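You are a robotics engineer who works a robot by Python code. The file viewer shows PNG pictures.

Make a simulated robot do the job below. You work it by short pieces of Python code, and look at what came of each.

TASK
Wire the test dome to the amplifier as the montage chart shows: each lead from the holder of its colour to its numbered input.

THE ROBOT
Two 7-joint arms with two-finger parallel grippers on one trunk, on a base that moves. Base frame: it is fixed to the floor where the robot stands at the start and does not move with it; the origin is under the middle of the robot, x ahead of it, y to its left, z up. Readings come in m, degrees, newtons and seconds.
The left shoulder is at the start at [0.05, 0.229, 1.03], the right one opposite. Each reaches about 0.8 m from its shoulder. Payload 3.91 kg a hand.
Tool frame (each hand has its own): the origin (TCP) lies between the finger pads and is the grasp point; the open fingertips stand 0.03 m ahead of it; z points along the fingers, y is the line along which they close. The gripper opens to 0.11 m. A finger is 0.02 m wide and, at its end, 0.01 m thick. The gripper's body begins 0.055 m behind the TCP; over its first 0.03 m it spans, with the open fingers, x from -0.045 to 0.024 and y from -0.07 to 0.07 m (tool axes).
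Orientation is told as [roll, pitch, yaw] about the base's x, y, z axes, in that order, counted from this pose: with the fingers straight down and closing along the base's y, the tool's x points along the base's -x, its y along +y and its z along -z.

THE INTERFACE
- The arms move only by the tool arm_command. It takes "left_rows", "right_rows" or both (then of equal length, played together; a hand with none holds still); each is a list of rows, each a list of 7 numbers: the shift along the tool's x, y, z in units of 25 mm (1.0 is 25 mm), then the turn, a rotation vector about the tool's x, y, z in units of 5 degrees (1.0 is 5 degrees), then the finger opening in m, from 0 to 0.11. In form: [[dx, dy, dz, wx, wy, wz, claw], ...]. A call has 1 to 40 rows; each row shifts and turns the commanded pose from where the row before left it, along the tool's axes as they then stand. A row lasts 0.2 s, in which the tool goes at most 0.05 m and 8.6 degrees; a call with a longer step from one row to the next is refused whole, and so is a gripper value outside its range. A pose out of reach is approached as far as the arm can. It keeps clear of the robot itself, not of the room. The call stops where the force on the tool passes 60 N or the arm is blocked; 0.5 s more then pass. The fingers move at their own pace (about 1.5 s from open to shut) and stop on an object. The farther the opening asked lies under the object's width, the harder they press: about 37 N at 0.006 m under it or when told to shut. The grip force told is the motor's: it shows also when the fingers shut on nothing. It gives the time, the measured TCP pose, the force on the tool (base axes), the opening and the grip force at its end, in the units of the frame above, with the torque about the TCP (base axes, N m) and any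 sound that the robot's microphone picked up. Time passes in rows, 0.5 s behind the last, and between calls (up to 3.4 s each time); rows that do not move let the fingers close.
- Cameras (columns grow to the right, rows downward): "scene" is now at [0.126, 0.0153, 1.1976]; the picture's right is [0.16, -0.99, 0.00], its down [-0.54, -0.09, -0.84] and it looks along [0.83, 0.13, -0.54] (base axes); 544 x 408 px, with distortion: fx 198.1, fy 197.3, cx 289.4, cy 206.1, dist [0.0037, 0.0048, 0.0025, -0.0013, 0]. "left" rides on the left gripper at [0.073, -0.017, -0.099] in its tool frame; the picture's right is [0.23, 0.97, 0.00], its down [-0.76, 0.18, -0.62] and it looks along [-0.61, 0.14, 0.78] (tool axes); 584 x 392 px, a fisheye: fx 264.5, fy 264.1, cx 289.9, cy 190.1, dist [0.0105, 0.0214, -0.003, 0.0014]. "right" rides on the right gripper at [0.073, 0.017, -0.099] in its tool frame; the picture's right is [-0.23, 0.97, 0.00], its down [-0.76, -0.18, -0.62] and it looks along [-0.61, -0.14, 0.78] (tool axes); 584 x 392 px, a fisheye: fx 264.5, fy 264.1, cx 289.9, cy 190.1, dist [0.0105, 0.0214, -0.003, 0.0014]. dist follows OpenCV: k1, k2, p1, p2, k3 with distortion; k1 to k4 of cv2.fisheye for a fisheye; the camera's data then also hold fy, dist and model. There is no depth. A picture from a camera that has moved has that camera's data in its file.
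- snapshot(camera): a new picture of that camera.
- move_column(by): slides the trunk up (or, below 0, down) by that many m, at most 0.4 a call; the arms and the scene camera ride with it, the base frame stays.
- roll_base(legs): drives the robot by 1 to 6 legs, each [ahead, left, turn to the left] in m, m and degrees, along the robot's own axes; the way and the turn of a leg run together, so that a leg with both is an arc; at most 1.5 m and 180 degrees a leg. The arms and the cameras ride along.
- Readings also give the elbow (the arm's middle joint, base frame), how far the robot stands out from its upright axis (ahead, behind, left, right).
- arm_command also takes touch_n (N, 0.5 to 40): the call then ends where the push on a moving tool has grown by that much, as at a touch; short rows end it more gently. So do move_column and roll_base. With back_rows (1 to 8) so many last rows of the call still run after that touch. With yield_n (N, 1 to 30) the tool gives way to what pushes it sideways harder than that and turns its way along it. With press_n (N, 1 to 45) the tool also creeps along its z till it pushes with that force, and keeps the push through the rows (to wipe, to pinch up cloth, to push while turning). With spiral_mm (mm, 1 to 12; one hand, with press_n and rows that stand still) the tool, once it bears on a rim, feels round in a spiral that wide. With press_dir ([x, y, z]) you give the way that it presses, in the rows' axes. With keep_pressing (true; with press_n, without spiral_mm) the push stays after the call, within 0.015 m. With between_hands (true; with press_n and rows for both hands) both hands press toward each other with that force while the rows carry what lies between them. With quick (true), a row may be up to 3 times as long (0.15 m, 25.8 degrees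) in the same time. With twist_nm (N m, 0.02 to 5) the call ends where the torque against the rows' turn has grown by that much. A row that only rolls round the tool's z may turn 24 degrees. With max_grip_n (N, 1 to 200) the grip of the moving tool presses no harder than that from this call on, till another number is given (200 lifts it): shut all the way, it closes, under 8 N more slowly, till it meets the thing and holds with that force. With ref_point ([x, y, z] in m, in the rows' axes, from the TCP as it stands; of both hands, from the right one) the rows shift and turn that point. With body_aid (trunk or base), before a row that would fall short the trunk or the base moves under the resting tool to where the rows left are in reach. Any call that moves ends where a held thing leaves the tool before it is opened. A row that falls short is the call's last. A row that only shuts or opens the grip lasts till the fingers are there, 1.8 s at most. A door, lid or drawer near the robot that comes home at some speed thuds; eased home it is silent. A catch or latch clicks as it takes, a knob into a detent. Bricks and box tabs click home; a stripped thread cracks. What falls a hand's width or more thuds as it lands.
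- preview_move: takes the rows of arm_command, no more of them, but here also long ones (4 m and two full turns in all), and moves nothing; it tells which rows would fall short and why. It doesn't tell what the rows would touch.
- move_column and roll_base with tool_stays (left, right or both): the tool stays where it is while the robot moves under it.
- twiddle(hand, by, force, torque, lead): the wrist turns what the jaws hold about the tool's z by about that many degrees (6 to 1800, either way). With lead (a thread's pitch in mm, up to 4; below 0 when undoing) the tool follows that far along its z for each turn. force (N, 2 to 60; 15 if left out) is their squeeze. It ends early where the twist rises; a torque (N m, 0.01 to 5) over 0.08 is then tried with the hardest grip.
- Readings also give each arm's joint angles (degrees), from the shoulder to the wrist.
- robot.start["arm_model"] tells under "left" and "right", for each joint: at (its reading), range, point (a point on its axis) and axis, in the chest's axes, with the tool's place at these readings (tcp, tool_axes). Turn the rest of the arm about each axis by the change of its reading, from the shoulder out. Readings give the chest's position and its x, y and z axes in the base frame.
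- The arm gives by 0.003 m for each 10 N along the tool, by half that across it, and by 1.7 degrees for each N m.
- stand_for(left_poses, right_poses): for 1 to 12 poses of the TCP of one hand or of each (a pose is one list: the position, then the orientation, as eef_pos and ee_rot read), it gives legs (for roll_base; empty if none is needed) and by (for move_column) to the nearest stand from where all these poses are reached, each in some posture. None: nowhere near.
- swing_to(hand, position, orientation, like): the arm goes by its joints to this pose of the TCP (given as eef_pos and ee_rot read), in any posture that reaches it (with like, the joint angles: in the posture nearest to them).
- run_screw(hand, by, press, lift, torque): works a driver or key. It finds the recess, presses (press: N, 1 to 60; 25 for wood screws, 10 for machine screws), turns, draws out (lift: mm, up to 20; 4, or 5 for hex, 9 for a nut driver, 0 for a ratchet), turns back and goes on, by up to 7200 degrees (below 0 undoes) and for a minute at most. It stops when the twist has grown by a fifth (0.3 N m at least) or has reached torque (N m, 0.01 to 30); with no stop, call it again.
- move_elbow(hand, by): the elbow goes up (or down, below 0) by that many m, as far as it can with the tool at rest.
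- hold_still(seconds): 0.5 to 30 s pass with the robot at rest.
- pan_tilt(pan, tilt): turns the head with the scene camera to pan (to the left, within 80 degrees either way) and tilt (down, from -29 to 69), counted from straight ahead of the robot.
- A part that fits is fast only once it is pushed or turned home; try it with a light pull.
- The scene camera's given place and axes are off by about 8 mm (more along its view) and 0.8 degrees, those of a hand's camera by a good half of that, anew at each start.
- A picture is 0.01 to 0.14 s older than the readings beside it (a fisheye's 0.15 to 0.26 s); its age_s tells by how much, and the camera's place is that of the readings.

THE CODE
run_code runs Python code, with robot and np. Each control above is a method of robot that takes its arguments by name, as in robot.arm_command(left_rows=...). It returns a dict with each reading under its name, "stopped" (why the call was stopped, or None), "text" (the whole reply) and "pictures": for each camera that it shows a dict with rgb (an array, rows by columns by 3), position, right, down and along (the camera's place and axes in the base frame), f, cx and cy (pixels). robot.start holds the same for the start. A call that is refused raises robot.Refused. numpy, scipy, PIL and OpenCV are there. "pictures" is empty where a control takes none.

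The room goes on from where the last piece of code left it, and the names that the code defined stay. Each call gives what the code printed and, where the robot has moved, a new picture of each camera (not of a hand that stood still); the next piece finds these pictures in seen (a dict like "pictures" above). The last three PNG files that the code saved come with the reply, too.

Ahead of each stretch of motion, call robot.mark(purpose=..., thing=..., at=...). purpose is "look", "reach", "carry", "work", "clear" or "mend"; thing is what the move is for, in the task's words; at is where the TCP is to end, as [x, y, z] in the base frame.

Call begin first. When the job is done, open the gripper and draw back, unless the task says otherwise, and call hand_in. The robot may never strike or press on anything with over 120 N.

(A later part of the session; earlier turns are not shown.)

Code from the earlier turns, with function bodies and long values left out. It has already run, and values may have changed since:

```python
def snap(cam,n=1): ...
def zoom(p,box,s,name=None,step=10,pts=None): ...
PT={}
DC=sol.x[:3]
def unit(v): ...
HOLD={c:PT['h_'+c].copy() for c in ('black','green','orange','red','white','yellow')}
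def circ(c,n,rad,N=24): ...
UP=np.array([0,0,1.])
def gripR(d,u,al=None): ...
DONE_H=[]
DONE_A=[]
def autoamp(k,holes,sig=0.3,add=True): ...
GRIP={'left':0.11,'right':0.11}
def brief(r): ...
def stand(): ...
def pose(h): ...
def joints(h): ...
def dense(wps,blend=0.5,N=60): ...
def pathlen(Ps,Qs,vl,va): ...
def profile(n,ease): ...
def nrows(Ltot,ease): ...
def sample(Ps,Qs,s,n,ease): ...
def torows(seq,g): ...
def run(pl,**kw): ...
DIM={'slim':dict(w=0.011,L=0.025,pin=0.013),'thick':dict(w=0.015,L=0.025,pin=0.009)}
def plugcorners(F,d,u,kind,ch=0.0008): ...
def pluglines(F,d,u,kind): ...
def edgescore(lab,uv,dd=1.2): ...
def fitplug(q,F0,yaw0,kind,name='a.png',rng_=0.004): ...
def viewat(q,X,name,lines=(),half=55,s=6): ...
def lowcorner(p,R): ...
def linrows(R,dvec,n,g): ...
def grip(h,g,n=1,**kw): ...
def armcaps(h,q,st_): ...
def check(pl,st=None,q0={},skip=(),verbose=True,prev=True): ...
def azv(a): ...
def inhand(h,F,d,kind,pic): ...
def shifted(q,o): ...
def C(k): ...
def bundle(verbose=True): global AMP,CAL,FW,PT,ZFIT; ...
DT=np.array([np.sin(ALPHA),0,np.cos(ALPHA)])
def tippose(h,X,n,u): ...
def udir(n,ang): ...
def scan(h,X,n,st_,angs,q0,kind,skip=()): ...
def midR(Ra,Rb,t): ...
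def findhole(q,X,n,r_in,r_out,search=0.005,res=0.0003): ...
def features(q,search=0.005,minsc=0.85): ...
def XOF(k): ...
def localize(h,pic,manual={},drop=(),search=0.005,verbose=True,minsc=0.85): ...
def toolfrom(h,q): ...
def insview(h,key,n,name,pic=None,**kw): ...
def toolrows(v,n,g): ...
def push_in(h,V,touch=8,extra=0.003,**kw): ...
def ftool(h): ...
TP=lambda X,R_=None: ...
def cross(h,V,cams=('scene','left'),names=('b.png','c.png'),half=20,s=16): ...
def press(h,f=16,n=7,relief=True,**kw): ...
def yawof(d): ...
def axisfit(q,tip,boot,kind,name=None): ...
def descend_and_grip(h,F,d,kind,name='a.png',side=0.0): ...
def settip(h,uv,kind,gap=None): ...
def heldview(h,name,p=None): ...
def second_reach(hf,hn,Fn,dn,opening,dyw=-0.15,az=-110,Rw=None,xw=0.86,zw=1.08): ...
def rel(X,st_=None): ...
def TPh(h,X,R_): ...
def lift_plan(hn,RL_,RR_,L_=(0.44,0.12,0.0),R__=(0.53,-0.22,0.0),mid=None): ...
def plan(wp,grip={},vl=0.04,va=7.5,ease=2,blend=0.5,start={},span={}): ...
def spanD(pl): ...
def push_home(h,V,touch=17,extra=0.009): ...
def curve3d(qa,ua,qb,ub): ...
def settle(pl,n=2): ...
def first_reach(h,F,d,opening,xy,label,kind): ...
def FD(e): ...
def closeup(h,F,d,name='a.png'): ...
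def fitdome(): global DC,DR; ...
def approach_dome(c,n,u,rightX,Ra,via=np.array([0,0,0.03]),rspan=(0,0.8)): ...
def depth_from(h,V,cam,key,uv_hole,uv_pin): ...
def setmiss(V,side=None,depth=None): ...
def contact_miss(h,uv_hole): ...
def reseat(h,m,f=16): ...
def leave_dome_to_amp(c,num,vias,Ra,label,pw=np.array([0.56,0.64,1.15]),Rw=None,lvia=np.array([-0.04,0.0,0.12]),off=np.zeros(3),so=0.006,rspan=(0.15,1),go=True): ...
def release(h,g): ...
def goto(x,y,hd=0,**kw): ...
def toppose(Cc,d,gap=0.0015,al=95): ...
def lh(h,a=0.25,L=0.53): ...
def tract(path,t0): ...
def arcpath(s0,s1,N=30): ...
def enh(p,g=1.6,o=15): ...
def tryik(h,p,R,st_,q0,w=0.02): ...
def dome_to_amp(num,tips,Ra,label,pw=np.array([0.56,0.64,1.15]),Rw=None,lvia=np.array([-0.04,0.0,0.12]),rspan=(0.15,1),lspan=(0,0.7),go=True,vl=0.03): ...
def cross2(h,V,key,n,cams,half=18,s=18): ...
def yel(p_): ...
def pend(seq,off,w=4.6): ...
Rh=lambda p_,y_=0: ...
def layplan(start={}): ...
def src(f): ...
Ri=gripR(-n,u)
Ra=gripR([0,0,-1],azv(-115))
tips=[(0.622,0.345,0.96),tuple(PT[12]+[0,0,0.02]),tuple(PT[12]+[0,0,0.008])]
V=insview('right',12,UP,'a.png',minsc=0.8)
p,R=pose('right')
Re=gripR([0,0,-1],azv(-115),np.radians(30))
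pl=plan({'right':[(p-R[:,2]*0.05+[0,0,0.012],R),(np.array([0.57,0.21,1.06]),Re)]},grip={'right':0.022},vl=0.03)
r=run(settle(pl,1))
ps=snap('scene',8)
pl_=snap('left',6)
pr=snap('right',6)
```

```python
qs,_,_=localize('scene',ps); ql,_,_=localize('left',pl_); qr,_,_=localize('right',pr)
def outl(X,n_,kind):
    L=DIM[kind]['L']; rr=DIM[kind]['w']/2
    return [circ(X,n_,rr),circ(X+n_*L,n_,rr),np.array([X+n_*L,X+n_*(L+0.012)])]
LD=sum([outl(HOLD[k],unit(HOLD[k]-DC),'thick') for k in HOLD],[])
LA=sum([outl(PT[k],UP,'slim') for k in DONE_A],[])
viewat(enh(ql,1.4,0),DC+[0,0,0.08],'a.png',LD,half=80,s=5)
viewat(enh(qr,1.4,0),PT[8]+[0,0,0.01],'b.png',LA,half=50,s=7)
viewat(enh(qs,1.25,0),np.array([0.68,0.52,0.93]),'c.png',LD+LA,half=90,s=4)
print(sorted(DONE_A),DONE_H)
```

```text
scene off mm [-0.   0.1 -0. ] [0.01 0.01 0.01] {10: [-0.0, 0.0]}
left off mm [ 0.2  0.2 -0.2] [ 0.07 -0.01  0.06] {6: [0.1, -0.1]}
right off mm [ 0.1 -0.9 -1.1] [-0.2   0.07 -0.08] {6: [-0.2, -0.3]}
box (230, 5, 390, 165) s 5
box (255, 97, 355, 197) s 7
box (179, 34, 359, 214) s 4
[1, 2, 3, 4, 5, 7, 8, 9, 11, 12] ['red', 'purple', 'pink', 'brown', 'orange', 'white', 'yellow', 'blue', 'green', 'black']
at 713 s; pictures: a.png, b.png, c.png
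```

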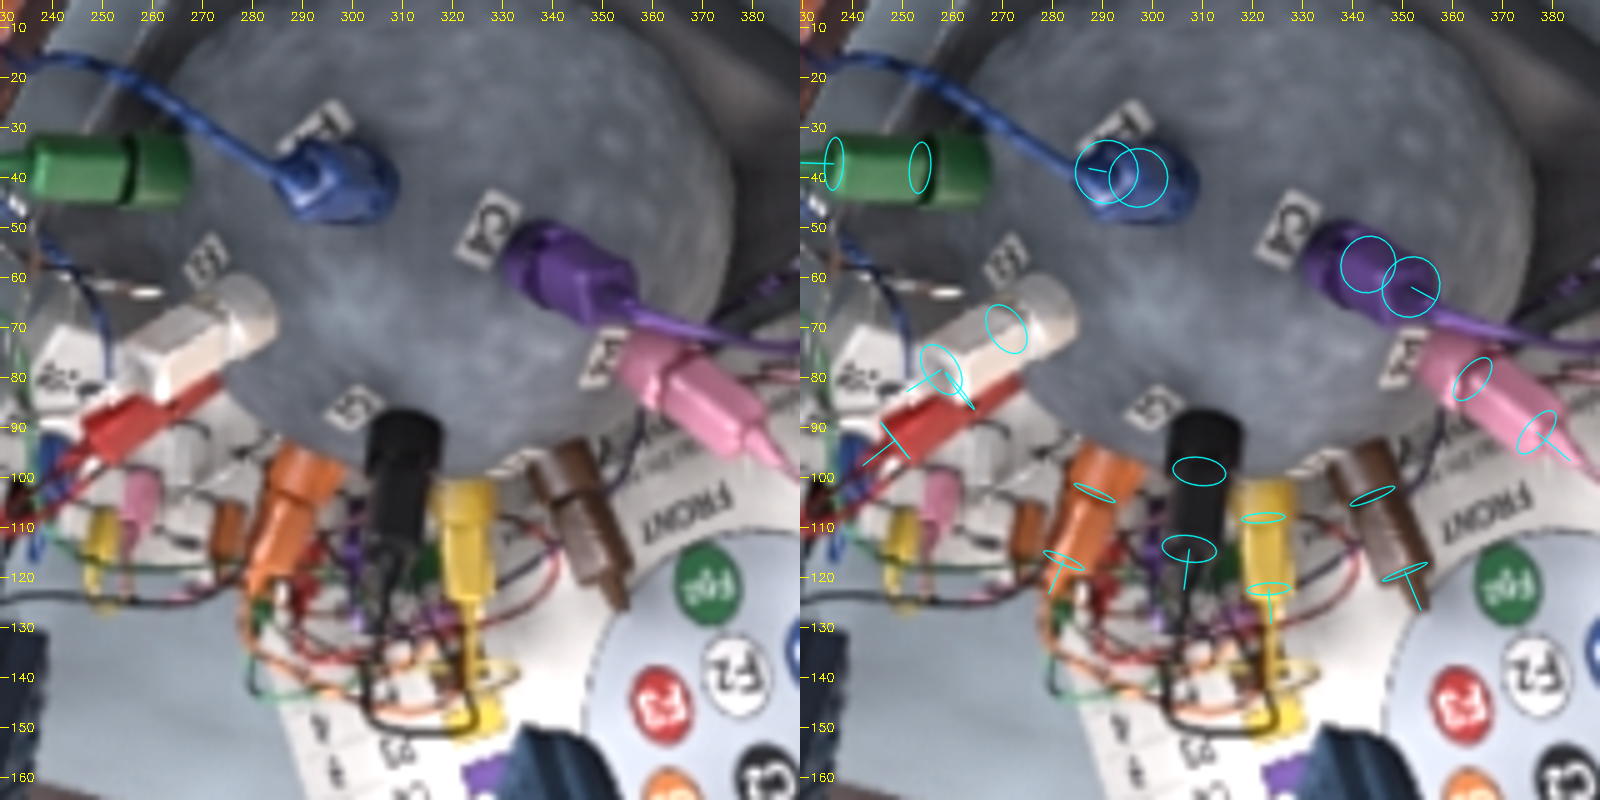

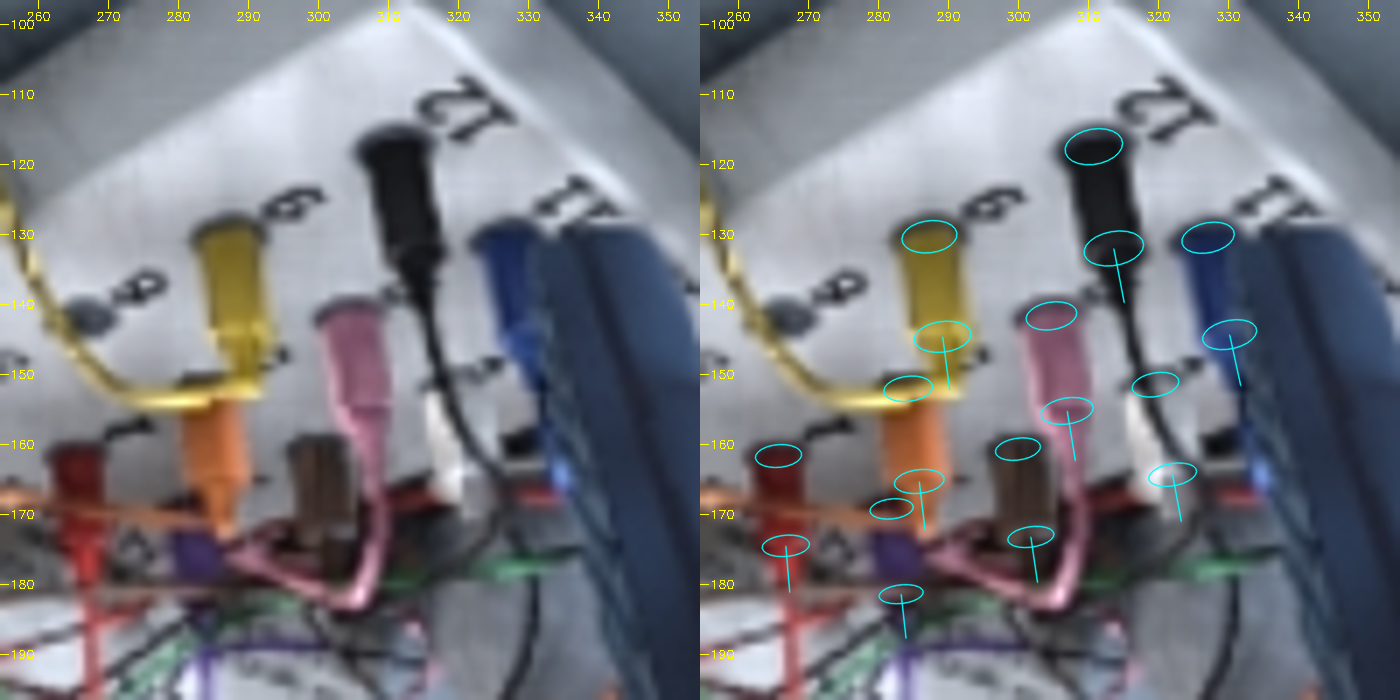

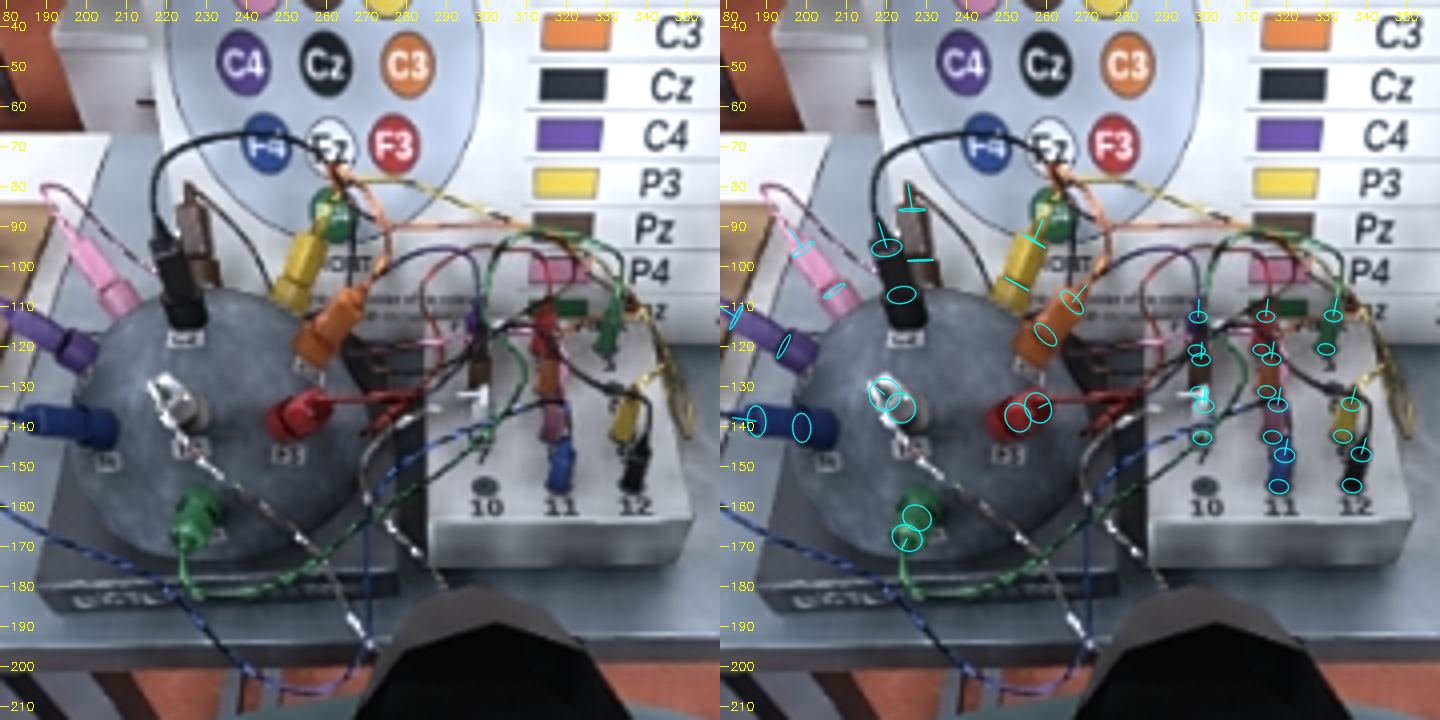

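Request:
hand_in()

```text
Handed in.
```

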